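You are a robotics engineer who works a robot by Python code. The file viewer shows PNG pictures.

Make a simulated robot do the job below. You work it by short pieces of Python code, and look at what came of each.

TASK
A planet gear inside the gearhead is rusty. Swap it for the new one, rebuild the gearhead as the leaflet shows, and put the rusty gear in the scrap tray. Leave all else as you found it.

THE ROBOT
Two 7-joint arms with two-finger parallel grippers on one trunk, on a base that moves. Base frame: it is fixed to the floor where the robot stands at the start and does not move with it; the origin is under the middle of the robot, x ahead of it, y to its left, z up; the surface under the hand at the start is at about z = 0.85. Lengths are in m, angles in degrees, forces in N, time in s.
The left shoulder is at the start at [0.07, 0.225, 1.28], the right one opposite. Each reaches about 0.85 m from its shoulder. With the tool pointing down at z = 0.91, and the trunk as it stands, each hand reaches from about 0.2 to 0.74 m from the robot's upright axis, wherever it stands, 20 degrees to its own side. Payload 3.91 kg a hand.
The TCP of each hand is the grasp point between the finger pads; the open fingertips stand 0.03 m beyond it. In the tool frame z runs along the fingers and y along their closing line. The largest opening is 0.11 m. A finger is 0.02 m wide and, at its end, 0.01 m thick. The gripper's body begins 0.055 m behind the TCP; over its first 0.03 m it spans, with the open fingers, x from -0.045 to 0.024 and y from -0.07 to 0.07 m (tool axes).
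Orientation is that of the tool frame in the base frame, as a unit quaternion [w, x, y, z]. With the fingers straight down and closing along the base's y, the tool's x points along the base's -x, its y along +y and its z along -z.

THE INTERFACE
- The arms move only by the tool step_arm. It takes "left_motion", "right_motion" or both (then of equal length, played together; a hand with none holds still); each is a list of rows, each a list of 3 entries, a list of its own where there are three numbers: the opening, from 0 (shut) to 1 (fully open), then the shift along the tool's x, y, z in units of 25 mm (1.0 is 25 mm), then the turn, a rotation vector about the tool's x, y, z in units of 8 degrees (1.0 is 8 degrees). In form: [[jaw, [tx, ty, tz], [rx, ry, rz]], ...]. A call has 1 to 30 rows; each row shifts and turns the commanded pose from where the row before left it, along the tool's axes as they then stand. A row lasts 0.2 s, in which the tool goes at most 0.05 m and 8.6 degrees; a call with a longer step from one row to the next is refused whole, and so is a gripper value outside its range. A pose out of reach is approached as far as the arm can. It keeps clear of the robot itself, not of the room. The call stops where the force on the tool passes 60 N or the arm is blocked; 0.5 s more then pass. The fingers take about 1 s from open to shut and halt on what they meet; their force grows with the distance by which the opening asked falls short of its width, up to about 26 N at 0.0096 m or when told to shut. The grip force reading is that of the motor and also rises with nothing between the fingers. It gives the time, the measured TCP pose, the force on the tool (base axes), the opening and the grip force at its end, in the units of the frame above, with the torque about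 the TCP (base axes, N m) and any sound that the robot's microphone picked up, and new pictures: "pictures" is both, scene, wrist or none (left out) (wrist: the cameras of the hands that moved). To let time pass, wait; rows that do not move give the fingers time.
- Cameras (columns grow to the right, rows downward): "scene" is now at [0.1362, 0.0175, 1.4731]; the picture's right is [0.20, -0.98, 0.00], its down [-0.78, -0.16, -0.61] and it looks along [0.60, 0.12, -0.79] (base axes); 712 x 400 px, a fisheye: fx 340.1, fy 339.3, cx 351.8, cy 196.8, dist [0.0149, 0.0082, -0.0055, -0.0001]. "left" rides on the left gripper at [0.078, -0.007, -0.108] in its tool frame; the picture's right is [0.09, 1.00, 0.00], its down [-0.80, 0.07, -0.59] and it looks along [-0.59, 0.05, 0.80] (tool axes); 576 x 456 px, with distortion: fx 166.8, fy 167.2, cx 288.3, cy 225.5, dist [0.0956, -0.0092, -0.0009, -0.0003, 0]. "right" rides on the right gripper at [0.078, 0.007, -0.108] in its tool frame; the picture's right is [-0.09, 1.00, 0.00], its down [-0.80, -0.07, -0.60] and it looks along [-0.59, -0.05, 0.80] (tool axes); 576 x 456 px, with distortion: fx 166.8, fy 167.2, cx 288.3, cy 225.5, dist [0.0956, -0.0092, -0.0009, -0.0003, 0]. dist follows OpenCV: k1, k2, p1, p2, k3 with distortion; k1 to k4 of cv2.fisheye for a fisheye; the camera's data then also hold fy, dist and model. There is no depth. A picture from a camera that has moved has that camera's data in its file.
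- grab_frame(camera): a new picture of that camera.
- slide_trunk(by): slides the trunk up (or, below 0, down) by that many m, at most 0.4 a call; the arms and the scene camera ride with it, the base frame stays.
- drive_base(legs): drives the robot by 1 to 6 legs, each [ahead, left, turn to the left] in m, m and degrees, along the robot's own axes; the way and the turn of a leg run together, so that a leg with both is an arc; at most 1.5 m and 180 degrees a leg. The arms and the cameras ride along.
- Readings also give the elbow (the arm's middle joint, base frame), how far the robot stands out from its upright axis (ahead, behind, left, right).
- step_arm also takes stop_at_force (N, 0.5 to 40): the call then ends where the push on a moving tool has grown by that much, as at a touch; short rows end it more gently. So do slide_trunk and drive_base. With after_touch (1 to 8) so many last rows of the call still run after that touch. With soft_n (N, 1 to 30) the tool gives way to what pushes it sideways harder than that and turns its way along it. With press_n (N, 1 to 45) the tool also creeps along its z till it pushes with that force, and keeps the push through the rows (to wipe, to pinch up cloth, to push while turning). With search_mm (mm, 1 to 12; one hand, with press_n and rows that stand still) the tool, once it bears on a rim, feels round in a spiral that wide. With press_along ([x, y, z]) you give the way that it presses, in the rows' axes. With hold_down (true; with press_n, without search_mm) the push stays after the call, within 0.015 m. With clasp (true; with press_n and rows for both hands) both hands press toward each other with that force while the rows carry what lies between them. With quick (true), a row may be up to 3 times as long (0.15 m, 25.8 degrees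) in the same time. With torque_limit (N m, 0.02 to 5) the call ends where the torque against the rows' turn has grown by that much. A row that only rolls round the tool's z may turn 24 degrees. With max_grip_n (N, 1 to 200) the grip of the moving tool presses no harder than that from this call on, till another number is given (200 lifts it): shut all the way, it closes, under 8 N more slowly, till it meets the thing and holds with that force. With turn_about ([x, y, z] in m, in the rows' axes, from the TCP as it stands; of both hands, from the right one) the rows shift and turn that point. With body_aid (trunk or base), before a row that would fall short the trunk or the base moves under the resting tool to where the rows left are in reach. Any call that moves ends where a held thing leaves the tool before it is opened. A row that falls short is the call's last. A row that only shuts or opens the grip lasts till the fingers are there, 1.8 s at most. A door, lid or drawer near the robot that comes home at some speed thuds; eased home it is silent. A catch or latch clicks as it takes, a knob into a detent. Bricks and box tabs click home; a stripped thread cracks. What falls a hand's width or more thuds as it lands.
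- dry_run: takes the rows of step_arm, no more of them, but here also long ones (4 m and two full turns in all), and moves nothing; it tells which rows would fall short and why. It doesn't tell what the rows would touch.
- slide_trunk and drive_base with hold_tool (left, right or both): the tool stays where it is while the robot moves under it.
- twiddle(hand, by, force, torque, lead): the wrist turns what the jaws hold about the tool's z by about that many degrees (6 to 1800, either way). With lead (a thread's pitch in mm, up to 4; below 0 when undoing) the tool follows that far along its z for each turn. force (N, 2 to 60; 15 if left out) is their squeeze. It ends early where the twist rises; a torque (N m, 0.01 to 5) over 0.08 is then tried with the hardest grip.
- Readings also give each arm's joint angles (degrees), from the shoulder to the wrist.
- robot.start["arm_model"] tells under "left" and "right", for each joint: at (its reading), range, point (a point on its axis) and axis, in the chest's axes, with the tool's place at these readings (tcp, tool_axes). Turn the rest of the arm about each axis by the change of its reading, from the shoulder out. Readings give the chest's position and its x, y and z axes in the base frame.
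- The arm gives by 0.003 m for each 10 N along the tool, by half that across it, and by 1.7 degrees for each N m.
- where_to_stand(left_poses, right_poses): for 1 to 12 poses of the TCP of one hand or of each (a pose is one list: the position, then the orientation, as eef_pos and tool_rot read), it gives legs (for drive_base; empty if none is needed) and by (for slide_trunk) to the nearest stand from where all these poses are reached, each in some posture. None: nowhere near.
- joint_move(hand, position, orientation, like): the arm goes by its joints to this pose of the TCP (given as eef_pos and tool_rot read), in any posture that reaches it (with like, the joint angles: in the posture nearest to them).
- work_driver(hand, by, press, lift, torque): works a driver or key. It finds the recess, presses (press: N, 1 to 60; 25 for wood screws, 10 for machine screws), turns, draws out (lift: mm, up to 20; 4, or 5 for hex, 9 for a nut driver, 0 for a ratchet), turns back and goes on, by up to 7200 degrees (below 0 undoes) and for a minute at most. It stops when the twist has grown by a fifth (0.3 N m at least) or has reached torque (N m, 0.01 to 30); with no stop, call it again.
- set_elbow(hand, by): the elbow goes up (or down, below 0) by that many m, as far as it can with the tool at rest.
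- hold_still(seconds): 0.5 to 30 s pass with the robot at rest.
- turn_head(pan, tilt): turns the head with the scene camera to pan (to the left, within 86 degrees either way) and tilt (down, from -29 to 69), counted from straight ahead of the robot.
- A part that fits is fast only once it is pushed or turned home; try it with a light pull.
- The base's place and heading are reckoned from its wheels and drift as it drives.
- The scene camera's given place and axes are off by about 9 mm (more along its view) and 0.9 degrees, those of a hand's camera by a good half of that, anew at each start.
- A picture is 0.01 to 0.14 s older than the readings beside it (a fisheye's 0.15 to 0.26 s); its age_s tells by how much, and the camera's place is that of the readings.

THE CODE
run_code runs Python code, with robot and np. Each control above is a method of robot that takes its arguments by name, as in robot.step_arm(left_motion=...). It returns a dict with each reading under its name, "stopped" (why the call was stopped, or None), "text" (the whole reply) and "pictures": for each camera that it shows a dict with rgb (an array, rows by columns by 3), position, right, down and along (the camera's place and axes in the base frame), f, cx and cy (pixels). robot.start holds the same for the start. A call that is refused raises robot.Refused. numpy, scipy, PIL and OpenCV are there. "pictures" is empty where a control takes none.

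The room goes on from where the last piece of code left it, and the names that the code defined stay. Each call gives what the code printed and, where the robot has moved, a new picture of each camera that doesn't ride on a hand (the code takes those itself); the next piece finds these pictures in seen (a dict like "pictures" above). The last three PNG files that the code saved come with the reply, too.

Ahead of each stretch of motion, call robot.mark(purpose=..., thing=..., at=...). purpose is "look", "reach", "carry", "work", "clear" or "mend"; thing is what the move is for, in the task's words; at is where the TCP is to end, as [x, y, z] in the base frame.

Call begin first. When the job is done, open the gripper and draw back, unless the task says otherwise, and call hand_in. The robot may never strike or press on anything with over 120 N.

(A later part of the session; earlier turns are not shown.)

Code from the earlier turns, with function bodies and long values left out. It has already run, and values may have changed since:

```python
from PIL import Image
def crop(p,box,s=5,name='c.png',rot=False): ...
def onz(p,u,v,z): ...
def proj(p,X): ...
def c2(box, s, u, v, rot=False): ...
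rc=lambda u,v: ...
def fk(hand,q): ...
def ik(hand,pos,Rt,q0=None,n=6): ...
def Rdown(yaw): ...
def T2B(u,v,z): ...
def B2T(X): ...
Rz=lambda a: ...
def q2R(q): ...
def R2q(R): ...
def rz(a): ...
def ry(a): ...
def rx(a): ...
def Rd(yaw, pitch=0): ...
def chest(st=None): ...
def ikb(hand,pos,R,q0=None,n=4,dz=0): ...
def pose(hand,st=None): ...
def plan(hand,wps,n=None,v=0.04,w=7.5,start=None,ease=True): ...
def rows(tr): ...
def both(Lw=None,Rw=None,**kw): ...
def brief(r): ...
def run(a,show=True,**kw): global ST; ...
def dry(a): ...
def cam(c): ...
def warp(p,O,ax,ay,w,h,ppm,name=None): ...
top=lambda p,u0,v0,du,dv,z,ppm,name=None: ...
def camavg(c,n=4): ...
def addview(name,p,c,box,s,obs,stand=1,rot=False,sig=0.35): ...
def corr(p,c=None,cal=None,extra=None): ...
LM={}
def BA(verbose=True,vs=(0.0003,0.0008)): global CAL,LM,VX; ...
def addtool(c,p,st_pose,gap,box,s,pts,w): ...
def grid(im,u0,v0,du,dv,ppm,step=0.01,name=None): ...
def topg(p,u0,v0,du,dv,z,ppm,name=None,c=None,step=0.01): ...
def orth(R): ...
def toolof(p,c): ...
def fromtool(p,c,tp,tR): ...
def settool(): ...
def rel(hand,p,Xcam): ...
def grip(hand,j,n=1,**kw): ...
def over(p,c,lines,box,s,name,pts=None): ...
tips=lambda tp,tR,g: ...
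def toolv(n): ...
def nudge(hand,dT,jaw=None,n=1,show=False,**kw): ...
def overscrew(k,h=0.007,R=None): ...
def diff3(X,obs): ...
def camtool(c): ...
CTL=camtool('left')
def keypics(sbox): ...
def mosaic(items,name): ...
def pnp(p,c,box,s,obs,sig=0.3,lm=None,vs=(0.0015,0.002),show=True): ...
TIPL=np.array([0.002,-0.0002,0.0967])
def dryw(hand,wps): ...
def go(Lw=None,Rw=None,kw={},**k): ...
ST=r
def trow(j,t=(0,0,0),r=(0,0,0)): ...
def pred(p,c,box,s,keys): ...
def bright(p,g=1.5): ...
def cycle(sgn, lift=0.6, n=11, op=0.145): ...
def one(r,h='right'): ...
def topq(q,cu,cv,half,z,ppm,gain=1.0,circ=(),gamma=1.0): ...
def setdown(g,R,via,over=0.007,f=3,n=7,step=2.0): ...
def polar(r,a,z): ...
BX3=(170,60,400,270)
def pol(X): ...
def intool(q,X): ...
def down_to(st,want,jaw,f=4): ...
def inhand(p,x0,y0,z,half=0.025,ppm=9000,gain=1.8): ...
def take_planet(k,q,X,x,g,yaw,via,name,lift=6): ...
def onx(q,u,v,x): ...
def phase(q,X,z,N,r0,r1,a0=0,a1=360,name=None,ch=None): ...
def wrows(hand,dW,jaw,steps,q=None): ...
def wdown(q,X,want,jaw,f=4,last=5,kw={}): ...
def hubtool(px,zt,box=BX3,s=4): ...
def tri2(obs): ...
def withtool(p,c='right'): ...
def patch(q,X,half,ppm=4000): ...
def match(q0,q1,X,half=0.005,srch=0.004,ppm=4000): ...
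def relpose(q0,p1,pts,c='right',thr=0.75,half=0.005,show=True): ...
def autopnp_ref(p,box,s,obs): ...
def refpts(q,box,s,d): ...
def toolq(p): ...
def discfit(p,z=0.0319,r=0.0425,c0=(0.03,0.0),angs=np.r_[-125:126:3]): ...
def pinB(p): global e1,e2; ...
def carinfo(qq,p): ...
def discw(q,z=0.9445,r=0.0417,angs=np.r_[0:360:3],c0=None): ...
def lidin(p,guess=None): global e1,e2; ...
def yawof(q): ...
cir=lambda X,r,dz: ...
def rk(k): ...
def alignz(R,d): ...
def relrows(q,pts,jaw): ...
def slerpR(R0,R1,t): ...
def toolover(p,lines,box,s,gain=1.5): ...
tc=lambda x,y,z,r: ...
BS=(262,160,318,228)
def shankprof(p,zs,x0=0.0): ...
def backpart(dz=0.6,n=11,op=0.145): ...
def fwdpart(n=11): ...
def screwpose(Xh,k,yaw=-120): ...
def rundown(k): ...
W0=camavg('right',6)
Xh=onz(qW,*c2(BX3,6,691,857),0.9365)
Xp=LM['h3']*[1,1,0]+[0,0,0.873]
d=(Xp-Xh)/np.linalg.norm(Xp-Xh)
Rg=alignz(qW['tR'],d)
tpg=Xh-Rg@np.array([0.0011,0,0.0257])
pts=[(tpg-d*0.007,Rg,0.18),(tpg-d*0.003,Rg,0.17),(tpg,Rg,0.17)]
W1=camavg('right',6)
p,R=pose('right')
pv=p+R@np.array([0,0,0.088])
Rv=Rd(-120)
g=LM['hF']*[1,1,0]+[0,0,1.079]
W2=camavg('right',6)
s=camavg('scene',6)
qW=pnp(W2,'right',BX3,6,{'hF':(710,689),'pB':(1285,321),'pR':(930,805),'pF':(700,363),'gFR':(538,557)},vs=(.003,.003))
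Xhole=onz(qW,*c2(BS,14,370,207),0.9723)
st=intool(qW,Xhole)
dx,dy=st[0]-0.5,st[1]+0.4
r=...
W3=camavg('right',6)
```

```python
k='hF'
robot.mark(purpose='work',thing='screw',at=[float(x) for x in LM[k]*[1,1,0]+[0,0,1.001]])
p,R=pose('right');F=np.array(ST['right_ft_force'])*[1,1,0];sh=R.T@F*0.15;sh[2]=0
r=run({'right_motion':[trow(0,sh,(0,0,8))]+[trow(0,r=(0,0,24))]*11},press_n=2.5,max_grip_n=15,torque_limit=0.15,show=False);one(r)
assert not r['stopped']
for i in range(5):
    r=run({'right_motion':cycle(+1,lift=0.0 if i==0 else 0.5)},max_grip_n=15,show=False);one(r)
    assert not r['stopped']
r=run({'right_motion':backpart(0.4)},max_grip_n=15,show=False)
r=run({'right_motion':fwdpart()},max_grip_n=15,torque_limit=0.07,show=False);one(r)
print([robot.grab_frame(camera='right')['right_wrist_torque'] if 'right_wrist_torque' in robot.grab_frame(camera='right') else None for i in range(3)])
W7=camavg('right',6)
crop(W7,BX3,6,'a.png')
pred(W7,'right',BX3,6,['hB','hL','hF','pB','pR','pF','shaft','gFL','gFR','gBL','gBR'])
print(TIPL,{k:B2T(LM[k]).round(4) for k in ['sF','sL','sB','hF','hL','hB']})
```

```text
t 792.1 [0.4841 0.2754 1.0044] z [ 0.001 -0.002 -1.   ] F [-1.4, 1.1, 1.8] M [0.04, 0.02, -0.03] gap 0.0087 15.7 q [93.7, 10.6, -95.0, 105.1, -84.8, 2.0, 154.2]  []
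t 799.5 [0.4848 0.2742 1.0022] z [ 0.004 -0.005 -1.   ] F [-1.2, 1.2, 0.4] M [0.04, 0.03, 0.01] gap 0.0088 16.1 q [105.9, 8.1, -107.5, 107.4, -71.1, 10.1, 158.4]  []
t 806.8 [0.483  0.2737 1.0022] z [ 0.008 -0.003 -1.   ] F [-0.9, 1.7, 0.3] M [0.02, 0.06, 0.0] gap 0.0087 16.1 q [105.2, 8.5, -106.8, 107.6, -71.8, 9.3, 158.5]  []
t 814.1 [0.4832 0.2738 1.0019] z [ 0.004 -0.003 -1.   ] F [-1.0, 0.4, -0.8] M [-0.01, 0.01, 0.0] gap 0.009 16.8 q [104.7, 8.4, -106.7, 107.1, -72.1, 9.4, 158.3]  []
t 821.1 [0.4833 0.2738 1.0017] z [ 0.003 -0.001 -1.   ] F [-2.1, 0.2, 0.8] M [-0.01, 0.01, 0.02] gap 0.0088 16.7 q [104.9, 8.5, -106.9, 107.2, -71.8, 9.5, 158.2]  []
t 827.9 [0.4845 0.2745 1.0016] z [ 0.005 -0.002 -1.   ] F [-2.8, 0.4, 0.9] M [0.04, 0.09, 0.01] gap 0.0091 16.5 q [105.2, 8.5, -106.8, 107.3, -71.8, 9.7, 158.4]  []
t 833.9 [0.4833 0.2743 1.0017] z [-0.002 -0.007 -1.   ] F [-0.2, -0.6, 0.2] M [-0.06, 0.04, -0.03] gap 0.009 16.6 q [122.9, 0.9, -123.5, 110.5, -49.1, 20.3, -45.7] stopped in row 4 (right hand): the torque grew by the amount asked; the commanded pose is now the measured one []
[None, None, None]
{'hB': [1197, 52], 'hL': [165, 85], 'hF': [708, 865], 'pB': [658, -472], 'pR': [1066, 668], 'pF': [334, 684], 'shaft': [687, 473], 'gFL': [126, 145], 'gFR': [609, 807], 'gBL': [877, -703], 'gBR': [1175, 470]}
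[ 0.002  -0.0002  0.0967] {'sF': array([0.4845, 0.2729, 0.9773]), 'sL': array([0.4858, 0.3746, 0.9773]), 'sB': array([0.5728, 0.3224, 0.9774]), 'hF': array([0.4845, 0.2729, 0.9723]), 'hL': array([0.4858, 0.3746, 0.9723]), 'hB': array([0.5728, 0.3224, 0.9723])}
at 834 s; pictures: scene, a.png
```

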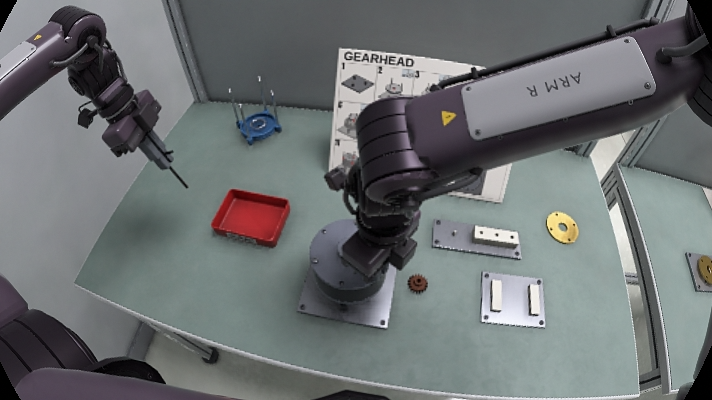

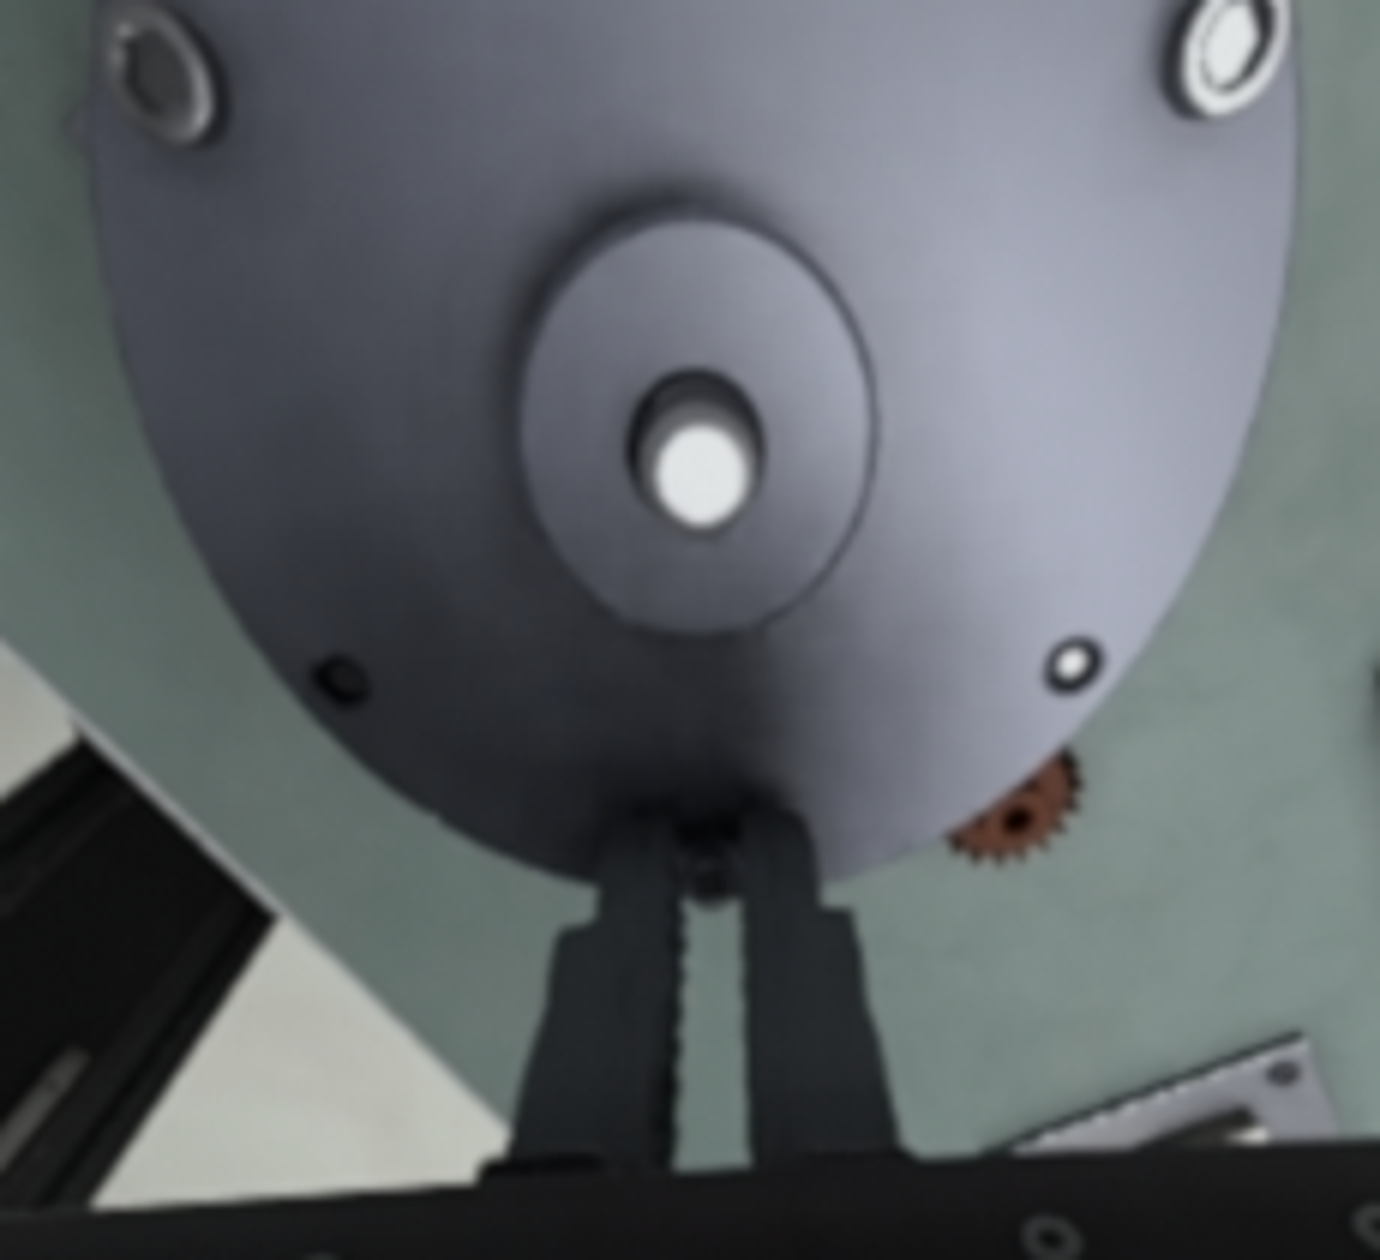

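```python
p,R=pose('right')
robot.mark(purpose='clear',thing='screw',at=[float(x) for x in T2B(0.493,0.094,1.05)])
r=run({'right_motion':[trow(0.16),trow(0.18,(0,0,-6))]},max_grip_n=200,show=False)
gL=overscrew('sL',0.006)
Rw=[(p+[0,0,0.035],R,0.2),(T2B(0.487,0.18,1.07),Rd(-190,10),0.25),(T2B(0.493,0.11,1.06),Rd(-262,45),0.25),(T2B(0.493,0.094,1.05),Rd(-270,62),0.25)]
Lw=[(T2B(0.56,0.60,1.11),Rd(-110,8),0),(T2B(0.50,0.44,1.115),Rd(-165),0),(gL+[0,0,0.022],Rd(-180),0),(gL,Rd(-180),0,0.01)]
print(dryw('left',Lw),dryw('right',Rw),B2T(gL).round(4))
robot.mark(purpose='carry',thing='hex key',at=[float(x) for x in gL])
r=go(Lw=Lw,Rw=Rw,kw=dict(show=True))
K0=camavg('left',6);K0r=camavg('right',6)
crop(K0,BX3,6,'a.png')
pred(K0,'left',BX3,6,['sB','sL','sF','pB','pR','pF','shaft','gFL','gFR','gBL','gBR'])
uv=proj(corr(K0r,'right'),LM['sL'])[0];print(uv);bxr=(int(uv[0])-40,int(uv[1])-45,int(uv[0])+40,int(uv[1])+35)
crop(K0r,bxr,12,'b.png')
print({k:v for k,v in ST.items() if 'allow' in k})
```

```text
True True [0.4838 0.3744 1.079 ]
left T [0.4831 0.3746 1.0787] z [-0.002 -0.    -1.   ] x [ 1.    -0.002 -0.002] F [0.5, -0.7, -0.1] M [0.0, -0.02, 0.0] gap 0.0048 gf 26.2 q [133.9, 34.2, -124.2, 128.0, -62.8, 23.6, -1.1]
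right T [0.494  0.0926 1.0483] z [-0.004  0.885 -0.465] x [ 0.004 -0.465 -0.885] F [-0.2, 0.7, -0.1] M [0.02, -0.01, -0.01] gap 0.0281 gf 0.1 q [97.7, 82.7, -116.7, 121.7, -30.2, 38.7, 49.2]
t 841.6 chest z 1.2791 {"left joints allow a turn about the tool's z of": [180.0, -170.0], "right joints allow a turn about the tool's z of": [120.0, -220.0]}
{'sB': [1074, 194], 'sL': [704, 715], 'sF': [1167, 751], 'pB': [733, 384], 'pR': [1284, 434], 'pF': [902, 844], 'shaft': [991, 621], 'gFL': [617, 710], 'gFR': [1060, 750], 'gBL': [635, 63], 'gBR': [1274, 132]}
[293.89179436 175.8274111 ]
{"left joints allow a turn about the tool's z of": [180.0, -170.0], "right joints allow a turn about the tool's z of": [120.0, -220.0]}
at 842 s; pictures: scene, a.png, b.png
```

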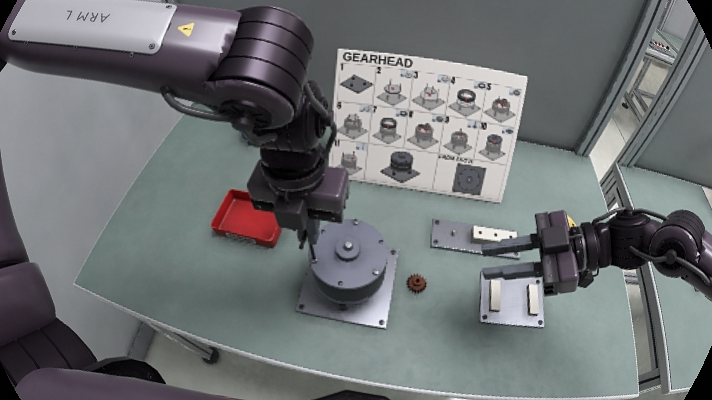

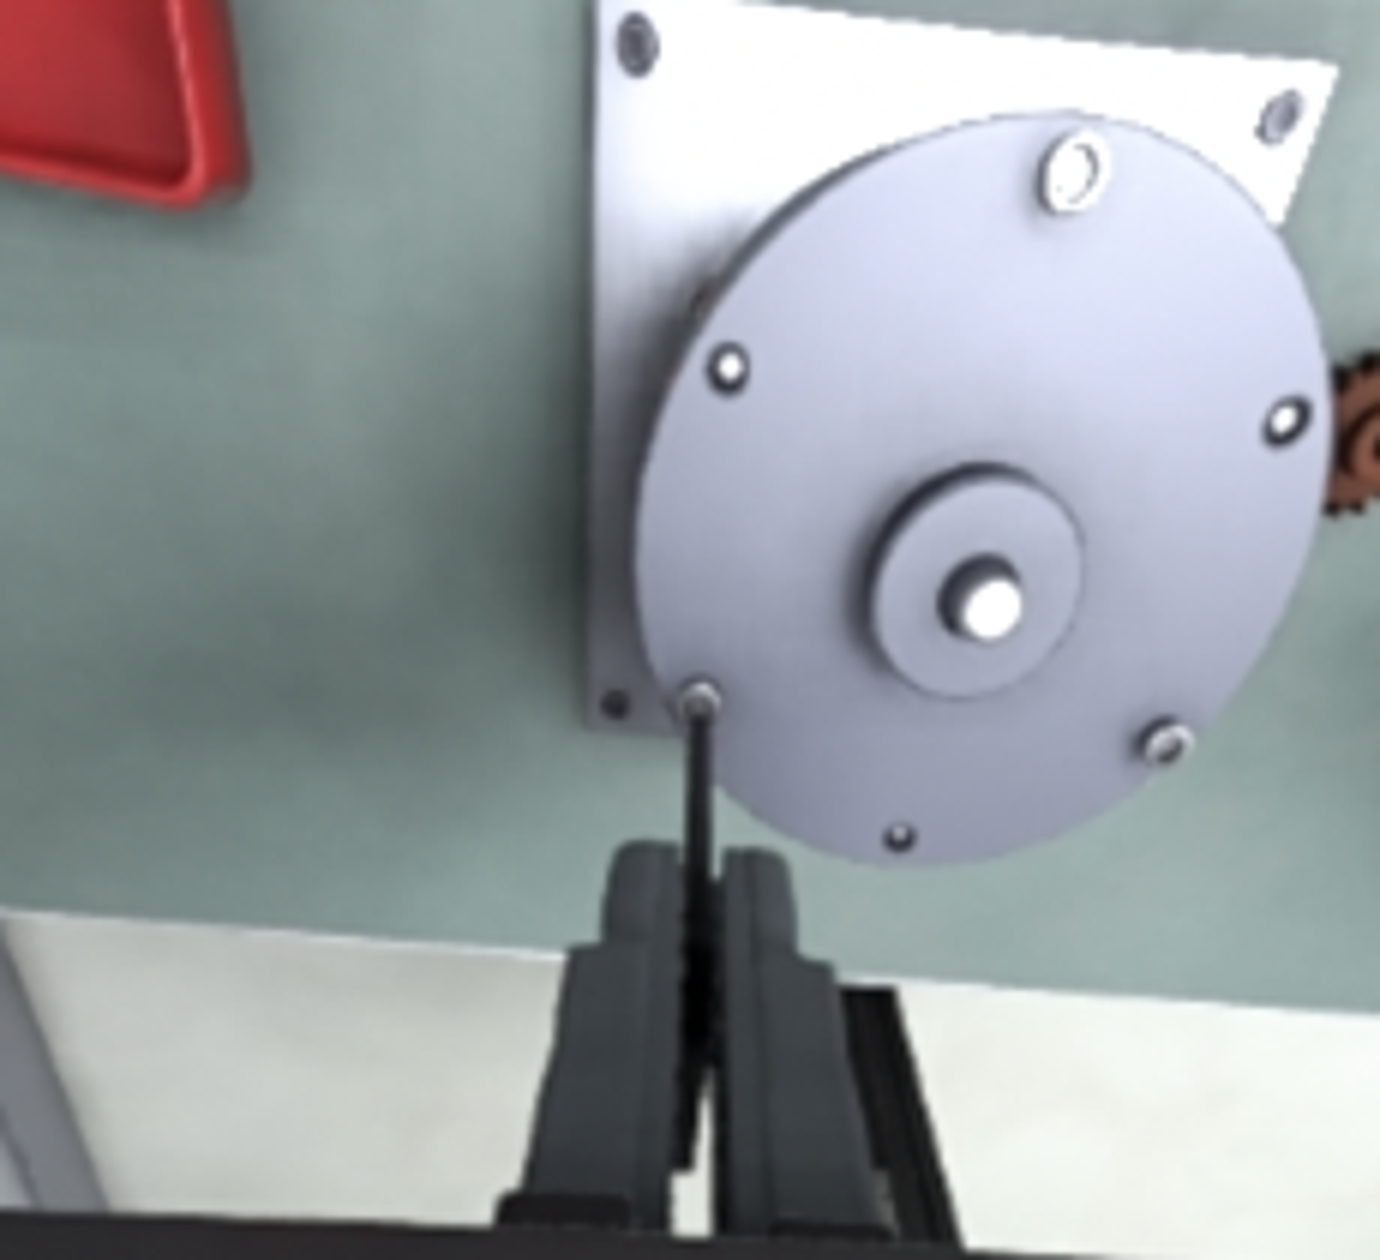

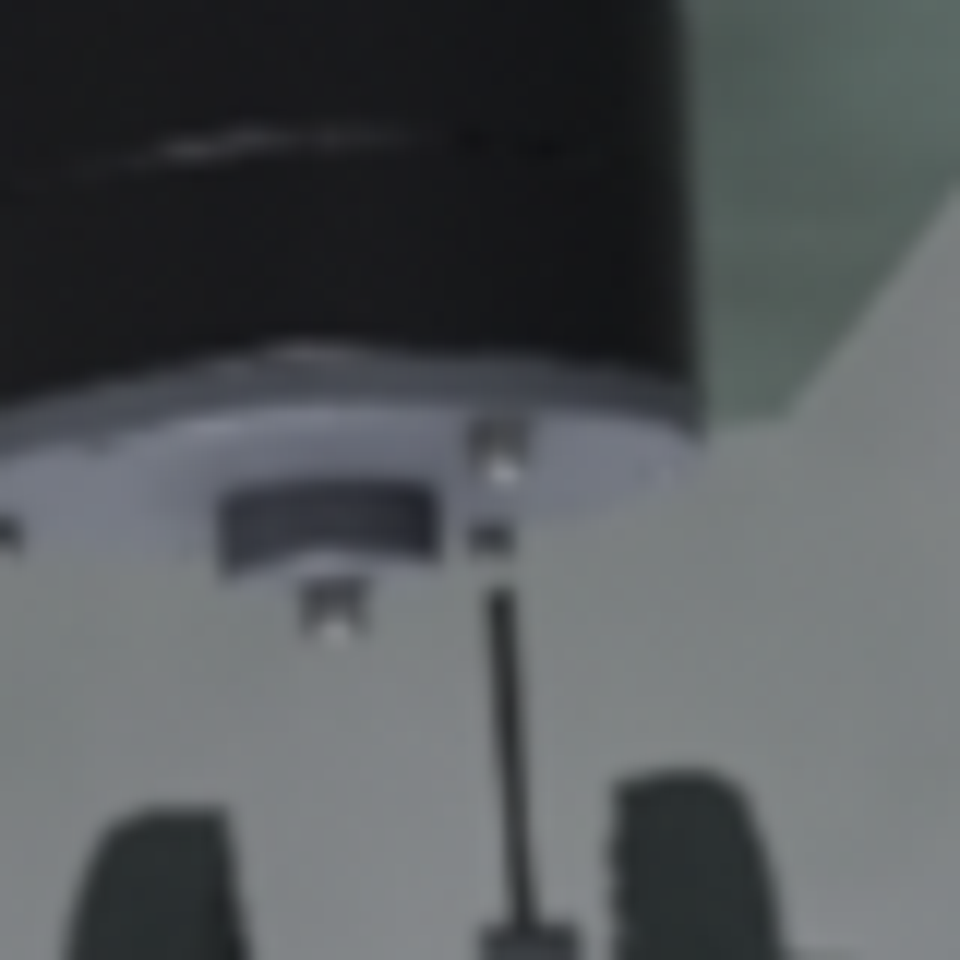

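```python
qK=pnp(K0,'left',BX3,6,{'sB':(1076,172),'sL':(699,701),'sF':(1168,743),'pB':(728,368),'pR':(1286,420),'pF':(899,837),'gFL':(615,704),'gBL':(636,45),'gBR':(1279,117)},vs=(.003,.003))
print('screw in tool',intool(qK,LM['sL']).round(2),intool(qK,onz(qK,*c2(BX3,6,699,701),0.9773)).round(2),B2T(qK['tR'][:,2]).round(4))
def toolqL(p):
    q=dict(CTL);q['rgb']=p['rgb'];return q
def keyview(p,name='a.png'):
    im=over(toolqL(p),None,[tc(TIPL[0]*1000,TIPL[1]*1000,TIPL[2]*1000,2.2)],(275,165,299,195),30,None);return im
def sideview(p,k,w=14):
    uv=proj(corr(p,'right'),LM[k])[0];b=(int(uv[0])-w,int(uv[1])-8,int(uv[0])+w,int(uv[1])+22)
    return np.clip(np.array(Image.fromarray(p['rgb']).crop(b).resize((2*w*30,900),Image.BICUBIC)).astype(float)*1.7,0,255).astype(np.uint8)
Image.fromarray(np.hstack([keyview(K0),sideview(K0r,'sL')])).save('a.png')
```

```text
pnp res [-0.2, 0.1, 0.2, 0.5, -0.0, -0.1, 0.2, -0.2, 0.2, -0.0, 0.1, -0.2, -0.1, -0.2, -0.4, 0.0, 0.0, 0.1] d mm [-2.8 -0.6 -0.5] TCP [0.4819 0.3742 1.0797]
screw in tool [ 4.060e+00 -4.000e-02  1.024e+02] [  4.68  -0.34 102.39] [-0.0019  0.003  -1.    ]
at 842 s; pictures: a.png
```

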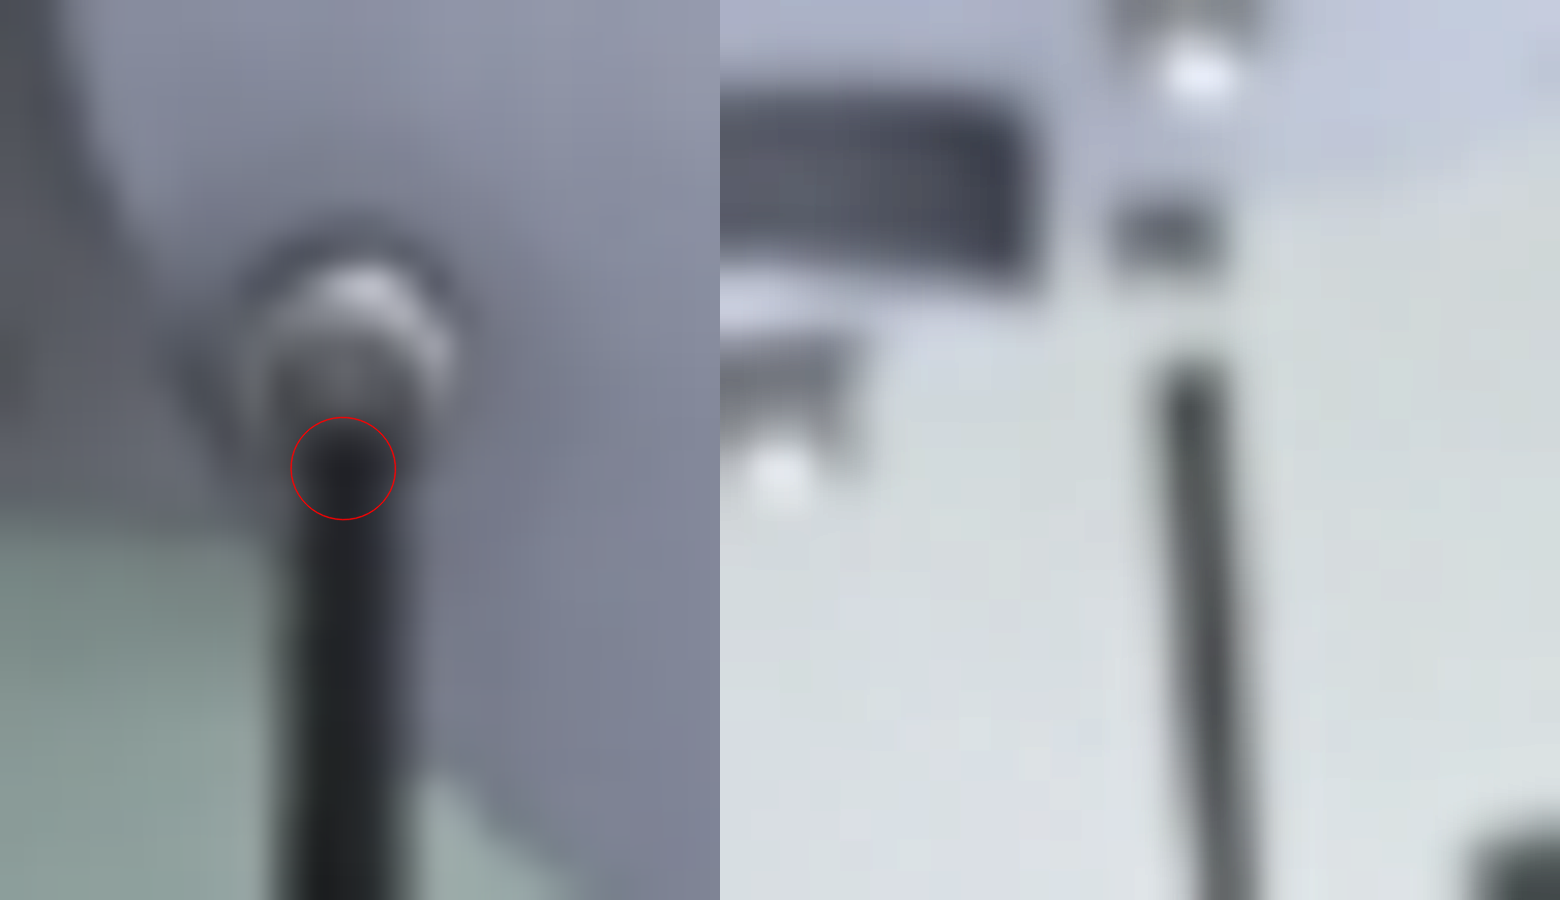

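```python
robot.mark(purpose='work',thing='screw',at=[float(x) for x in gL+[0,0,-0.0085]])
r=run({'left_motion':[trow(0,(1.5,0.1,1.5))]+[trow(0,(0,0,1.5))]*6},stop_at_force=2.5,show=False);one(r,'left')
K1=camavg('left',4);K1r=camavg('right',6)
Image.fromarray(np.hstack([keyview(K1),sideview(K1r,'sL')])).save('a.png')
```

```text
t 843.5 [0.4855 0.3749 1.0725] z [-0.002 -0.    -1.   ] F [-0.6, -0.7, -0.9] M [0.02, -0.01, 0.0] gap 0.0048 26.1 q [132.9, 33.9, -124.5, 127.6, -62.5, 22.6, -1.3] stopped in row 7 (left hand): the force on the tool changed by as much as was asked; the commanded pose now lies on the row's line, as far along as the tool got []
at 843 s; pictures: scene, a.png
```

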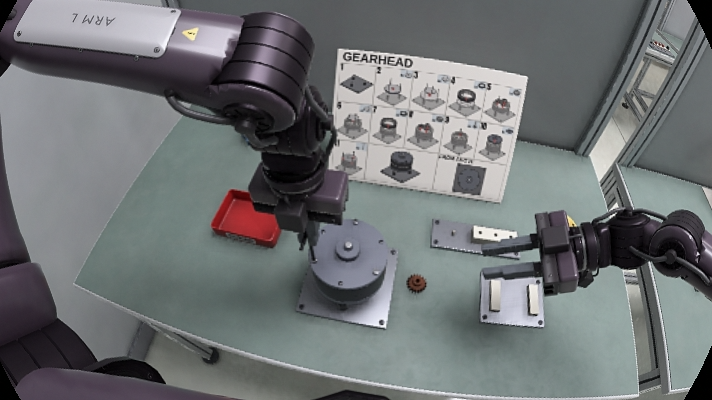

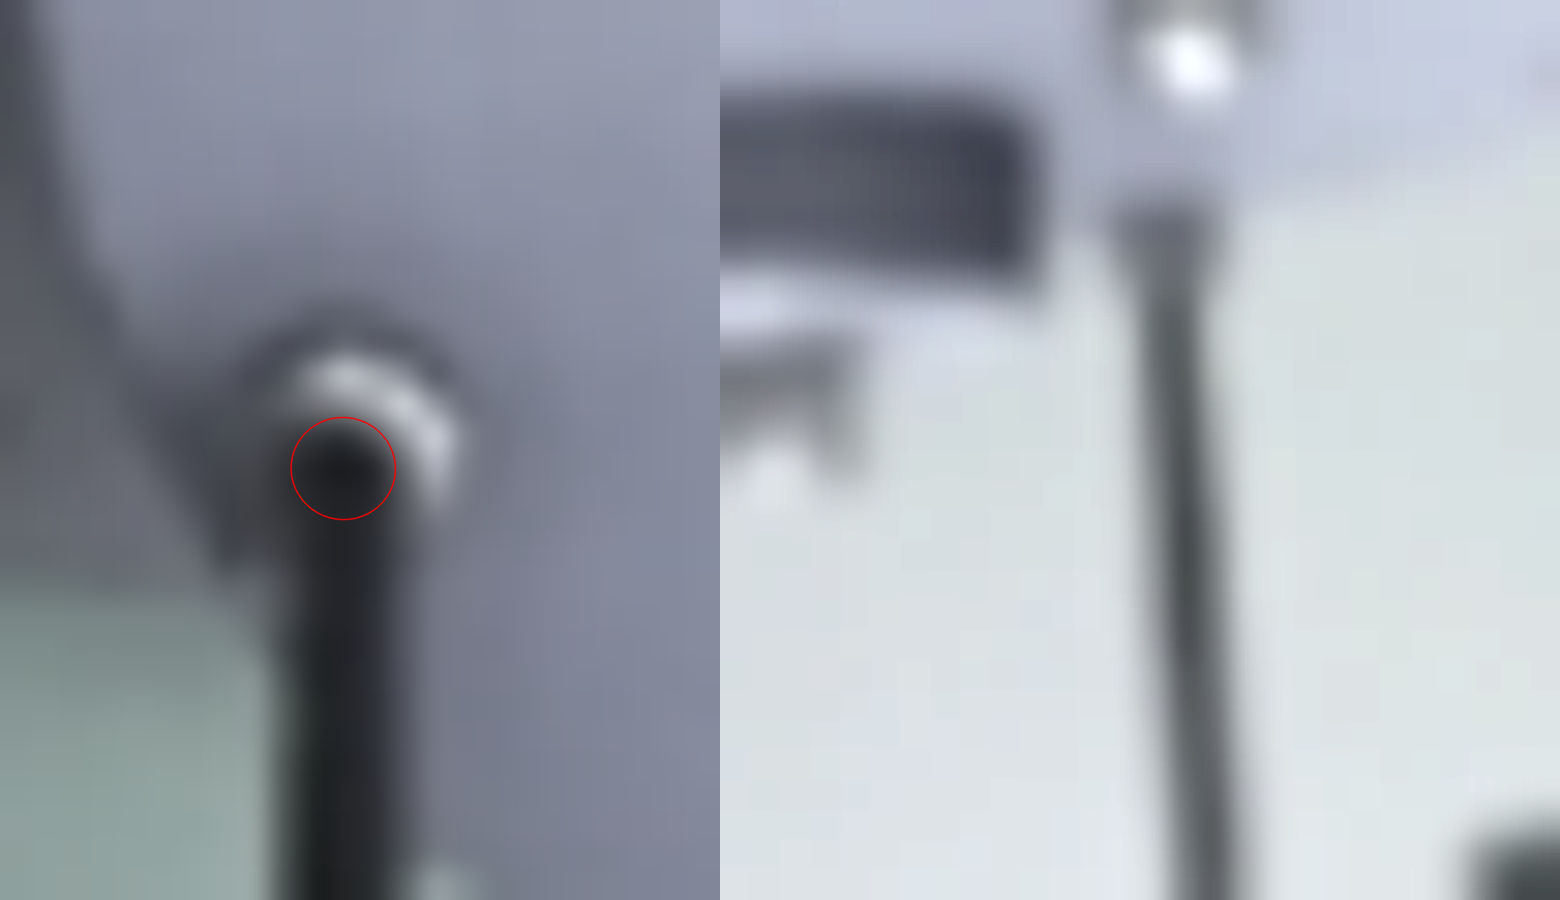

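```python
still=[0,[0,0,0],[0,0,0]]
def yawR(h,st=None):
    return round(np.degrees(np.arctan2(*B2T(pose(h,st)[1][:,0])[1::-1])),1)
y0=yawR('left')
r=run({'left_motion':[still]*3+[[0,[0,0,0],[0,0,0.5]]]*27},press_n=6,torque_limit=0.3,turn_about=[float(x) for x in TIPL],show=False);one(r,'left');print(y0,yawR('left'))
K2=camavg('left',4);K2r=camavg('right',6)
Image.fromarray(np.hstack([keyview(K2),sideview(K2r,'sL')])).save('a.png')
mosaic([(K1,(250,170,330,270),8),(K2,(250,170,330,270),8)],'b.png')
```

```text
t 849.9 [0.4871 0.3769 1.0694] z [ 0.003 -0.003 -1.   ] F [-1.3, -0.5, 6.8] M [-0.01, 0.04, 0.19] gap 0.0048 26.0 q [137.8, 31.1, -131.1, 128.0, -55.7, 23.6, -108.0]  []
-0.1 -108.0
at 850 s; pictures: scene, a.png, b.png
```

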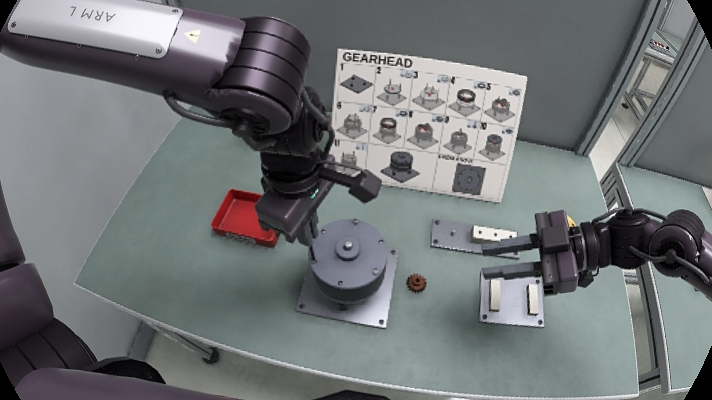

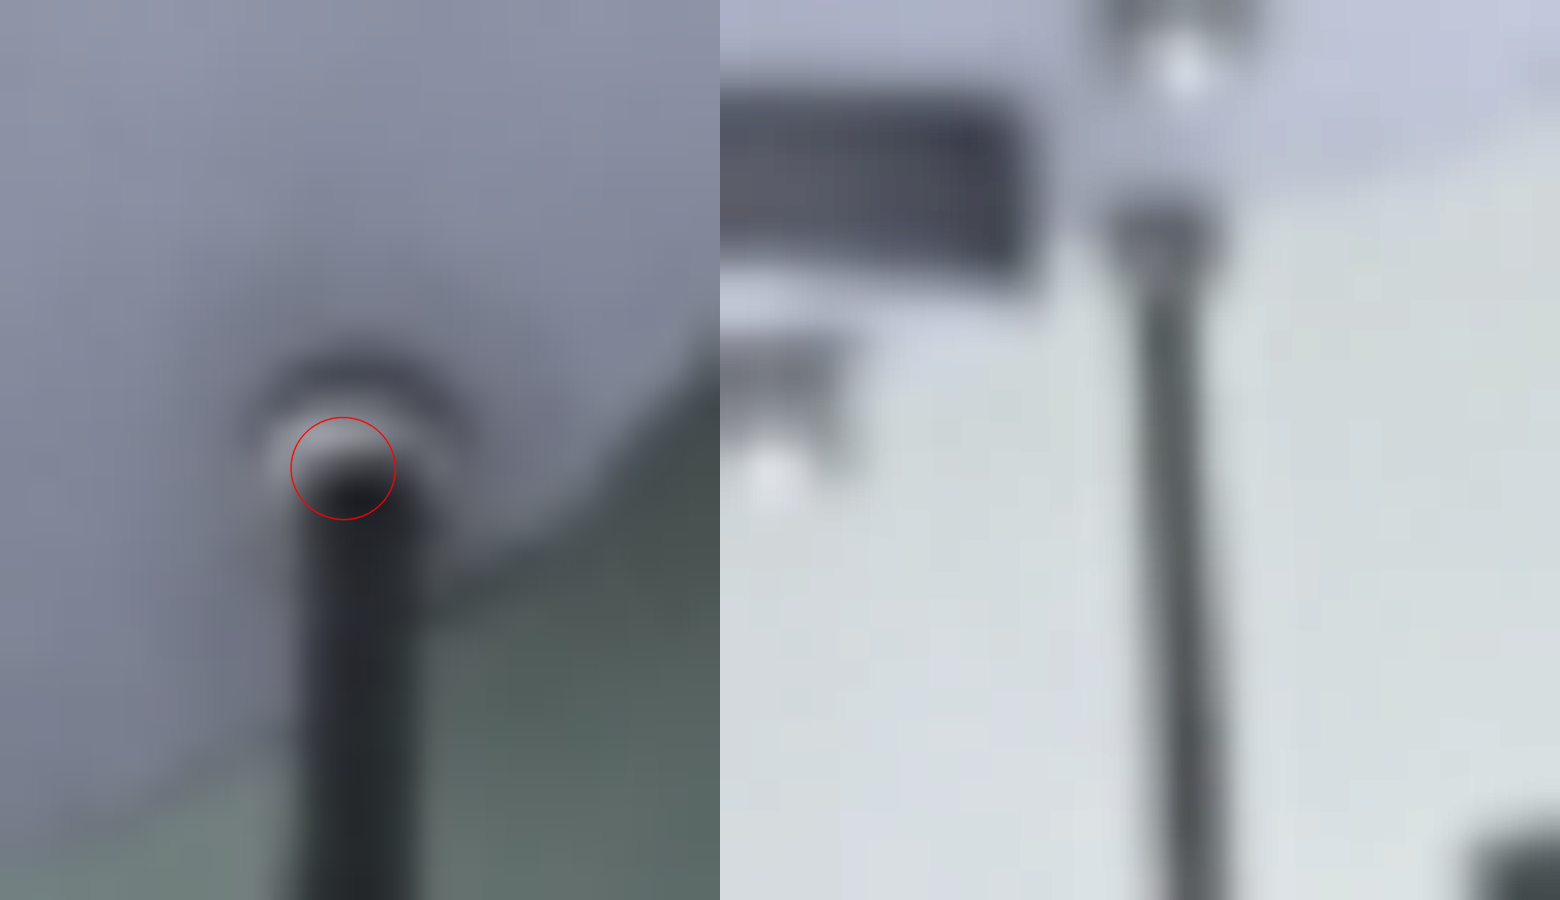

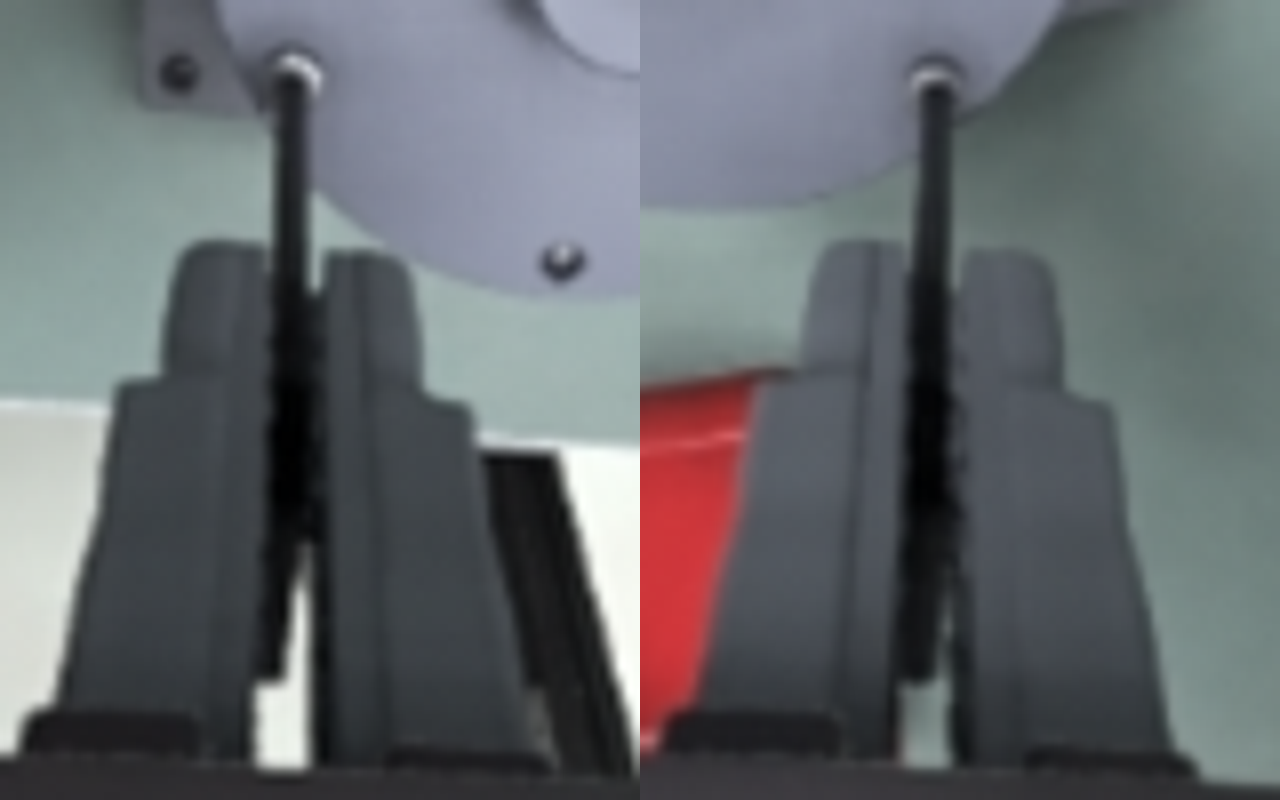

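```python
r=run({'left_motion':[[0,[0,0,0],[0,0,0.5]]]*10},press_n=6,torque_limit=0.2,turn_about=[float(x) for x in TIPL],show=False);one(r,'left');print(yawR('left'),{k:v for k,v in r.items() if 'allow' in k})
K3=camavg('left',4)
mosaic([(K2,(250,170,330,270),8),(K3,(250,170,330,270),8)],'b.png')
```

```text
t 852.3 [0.4879 0.3751 1.0685] z [-0.003 -0.004 -1.   ] F [-2.9, -0.2, 4.2] M [-0.07, 0.0, 0.23] gap 0.0049 26.2 q [139.9, 29.2, -133.7, 127.9, -52.5, 24.7, -147.0]  []
-147.6 {"left joints allow a turn about the tool's z of": [30.0, -320.0]}
at 852 s; pictures: scene, b.png
```

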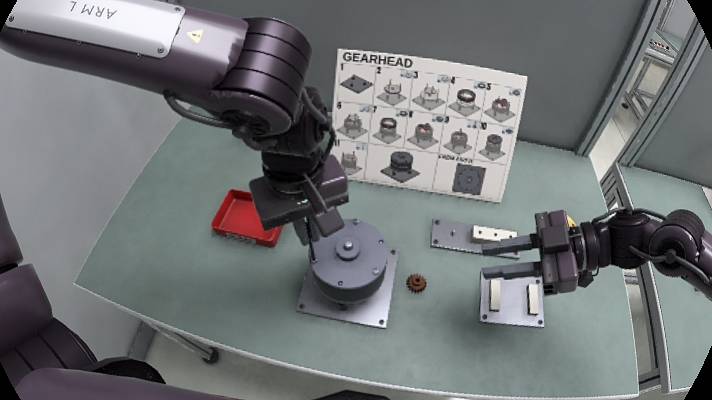

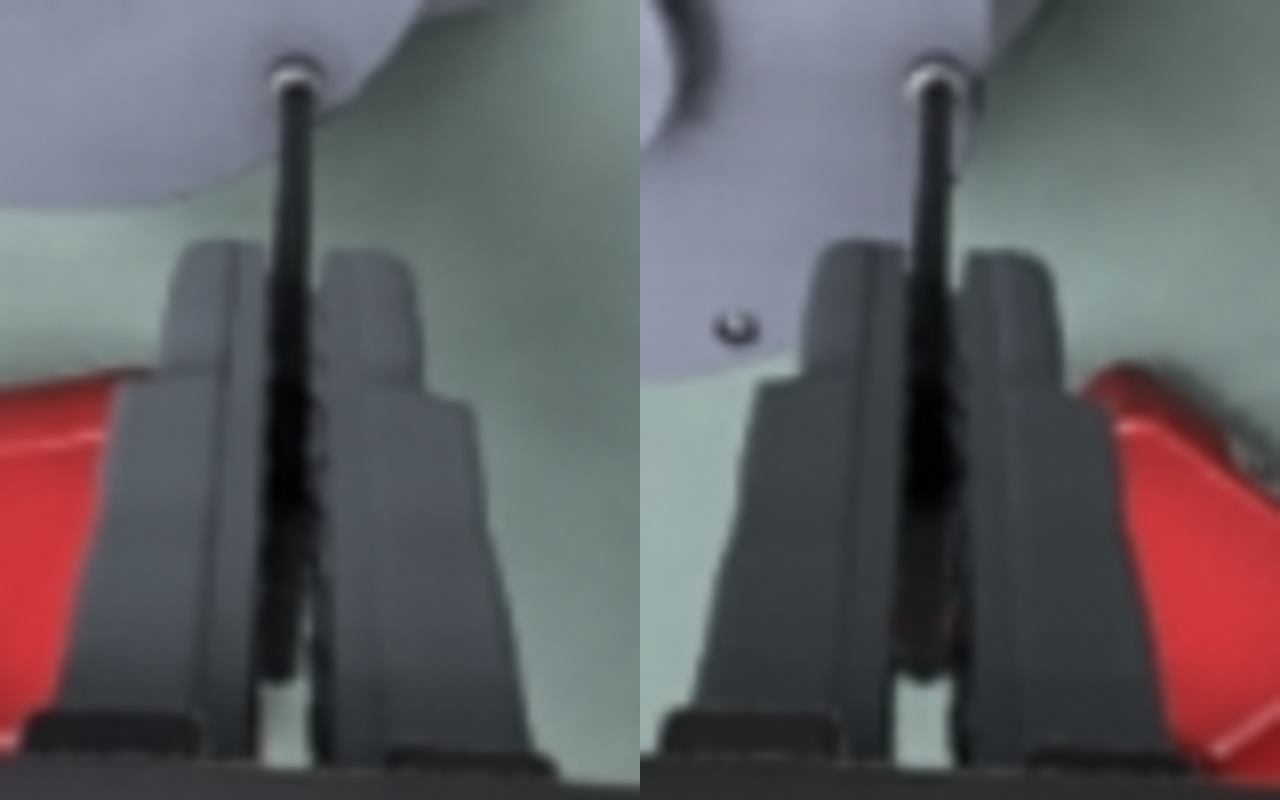

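```python
print(r['text'][:700])
r=run({'left_motion':[[0,[0,0,0],[0,0,0.5]]]*6+[still]*2},press_n=6,torque_limit=0.15,turn_about=[float(x) for x in TIPL],show=False);one(r,'left');print(yawR('left'),{k:v for k,v in r.items() if 'allow' in k or 'mean' in k})
K3=camavg('left',4)
mosaic([(K2,(250,170,330,270),8),(K3,(250,170,330,270),8)],'b.png')
```

```text
time: 852.3
left_eef_pos: [0.592, 0.1681, 1.0685]
left_tool_rot: [-0.002, -0.093, 0.996, -0.001]
left_ft_force: [-2.9, -0.2, 4.2]
left_wrist_torque: [-0.07, 0.0, 0.23]
left_finger_gap: 0.0049
left_gripper_force: 26.2
left_joint angles: [139.9, 29.2, -133.7, 127.9, -52.5, 24.7, -147.0]
left_elbow: [0.5621, 0.428, 1.4775]
right_eef_pos: [0.4927, -0.0968, 1.0483]
right_tool_rot: [0.428, -0.483, 0.707, 0.291]
right_ft_force: [-0.9, -0.4, 0.6]
right_wrist_torque: [0.0, 0.0, -0.03]
right_finger_gap: 0.0281
right_gripper_force: 0.0
right_joint angles: [97.7, 82.5, -116.6, 121.6, -30.2, 38.7, 49.3]
right_elbow: [0.1138, -0.339, 1.279]
left joints allow a turn about the tool's z of: [30.0, -320.0]
tr
t 854.0 [0.4874 0.374  1.0687] z [ 0.005 -0.005 -1.   ] F [-1.6, -0.4, 4.5] M [-0.18, 0.02, 0.27] gap 0.005 26.2 q [141.5, 27.9, -135.3, 128.3, -50.3, 24.8, -170.1]  [('left_mean force', [-1.71, 0.74, 5.23])]
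-171.7 {'left_mean force': [-1.71, 0.74, 5.23], 'right_mean force': [-0.11, -0.24, 0.03], "left joints allow a turn about the tool's z of": [0.0, -350.0]}
at 854 s; pictures: scene, b.png
```

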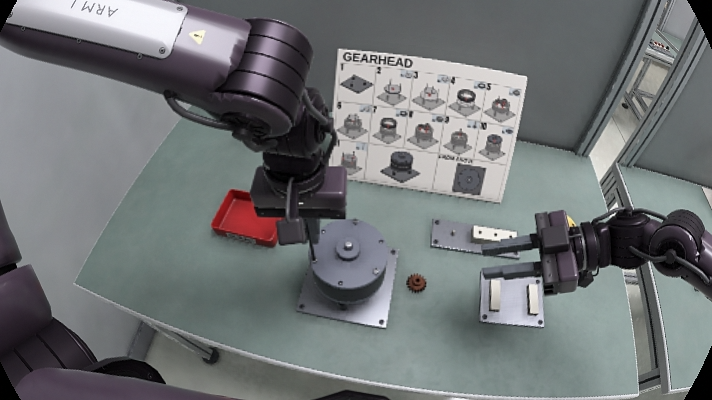

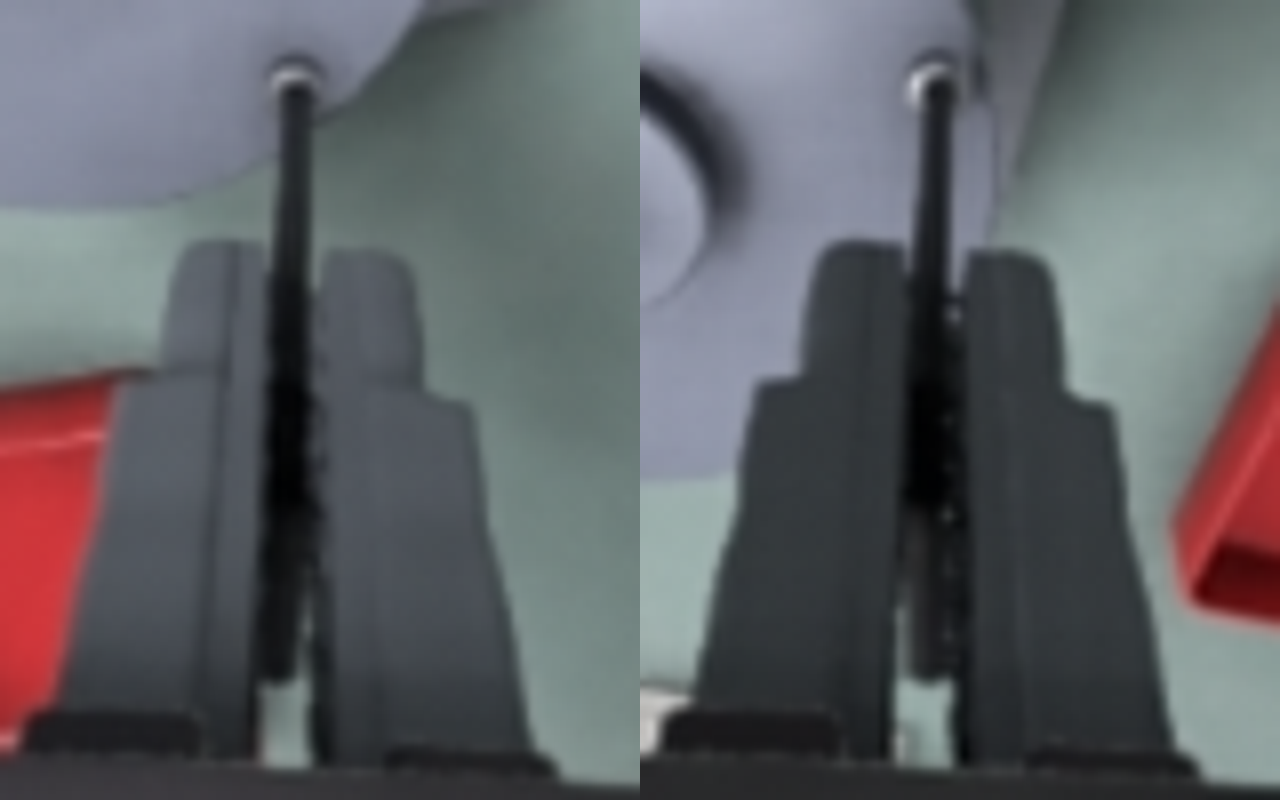

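```python
def nextscrew(k,ang=30):
    p,R=pose('left')
    robot.mark(purpose='clear',thing='screw',at=[float(x) for x in p+[0,0,0.012]])
    r=run({'left_motion':[trow(0,(0,0,-1.5),(0,0,-6)),trow(0,(0,0,-3)),trow(0,(0,0,-6))]},turn_about=[float(x) for x in TIPL],show=False);one(r,'left')
    p,R=pose('left');a0=yawR('left');Rg=Rd(-180+ang);g=overscrew(k,0.005,Rg)+T2B(0.0012,0,0)-T2B(0,0,0)
    robot.mark(purpose='carry',thing='hex key',at=[float(x) for x in g])
    n=4;Lw=[]
    for i in range(1,n+1):
        t=i/n;pos=p+(g-p)*t;pos[2]=[1.099,1.105,1.099,g[2]+0.008][i-1]
        Lw.append((pos,Rd(-180+a0+(ang-a0)*t),0))
    Lw.append((g,Rg,0,0.006))
    r=go(Lw=Lw,w=14,kw=dict(show=False,quick=True));one(r,'left');return r
print(B2T(T2B(0,0,0)))
r=nextscrew('sB')
K0=camavg('left',6);K0r=camavg('right',6)
crop(K0,BX3,6,'b.png')
pred(K0,'left',BX3,6,['sB','sL','sF','pB','pR','pF','shaft','gFL','gFR','gBL','gBR'])
Image.fromarray(np.hstack([keyview(K0),sideview(K0r,'sB')])).save('a.png')
```

```text
[0. 0. 0.]
t 855.1 [0.4877 0.3747 1.0767] z [ 0.005  0.004 -1.   ] F [-0.5, 0.8, -0.7] M [-0.01, 0.0, -0.02] gap 0.0045 25.7 q [142.0, 28.4, -134.0, 128.2, -51.9, 26.3, -164.7]  []
t 858.8 [0.5743 0.323  1.0787] z [-0.006 -0.001 -1.   ] F [-0.9, 0.2, 0.4] M [-0.02, -0.01, -0.01] gap 0.0045 25.7 q [121.1, 22.2, -116.5, 103.0, -69.9, 25.0, 18.7]  []
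{'sB': [698, 717], 'sL': [312, 885], 'sF': [667, 1069], 'pB': [424, 679], 'pR': [796, 914], 'pF': [454, 1042], 'shaft': [551, 949], 'gFL': [292, 767], 'gFR': [661, 976], 'gBL': [498, 328], 'gBR': [921, 668]}
at 859 s; pictures: scene, b.png, a.png
```

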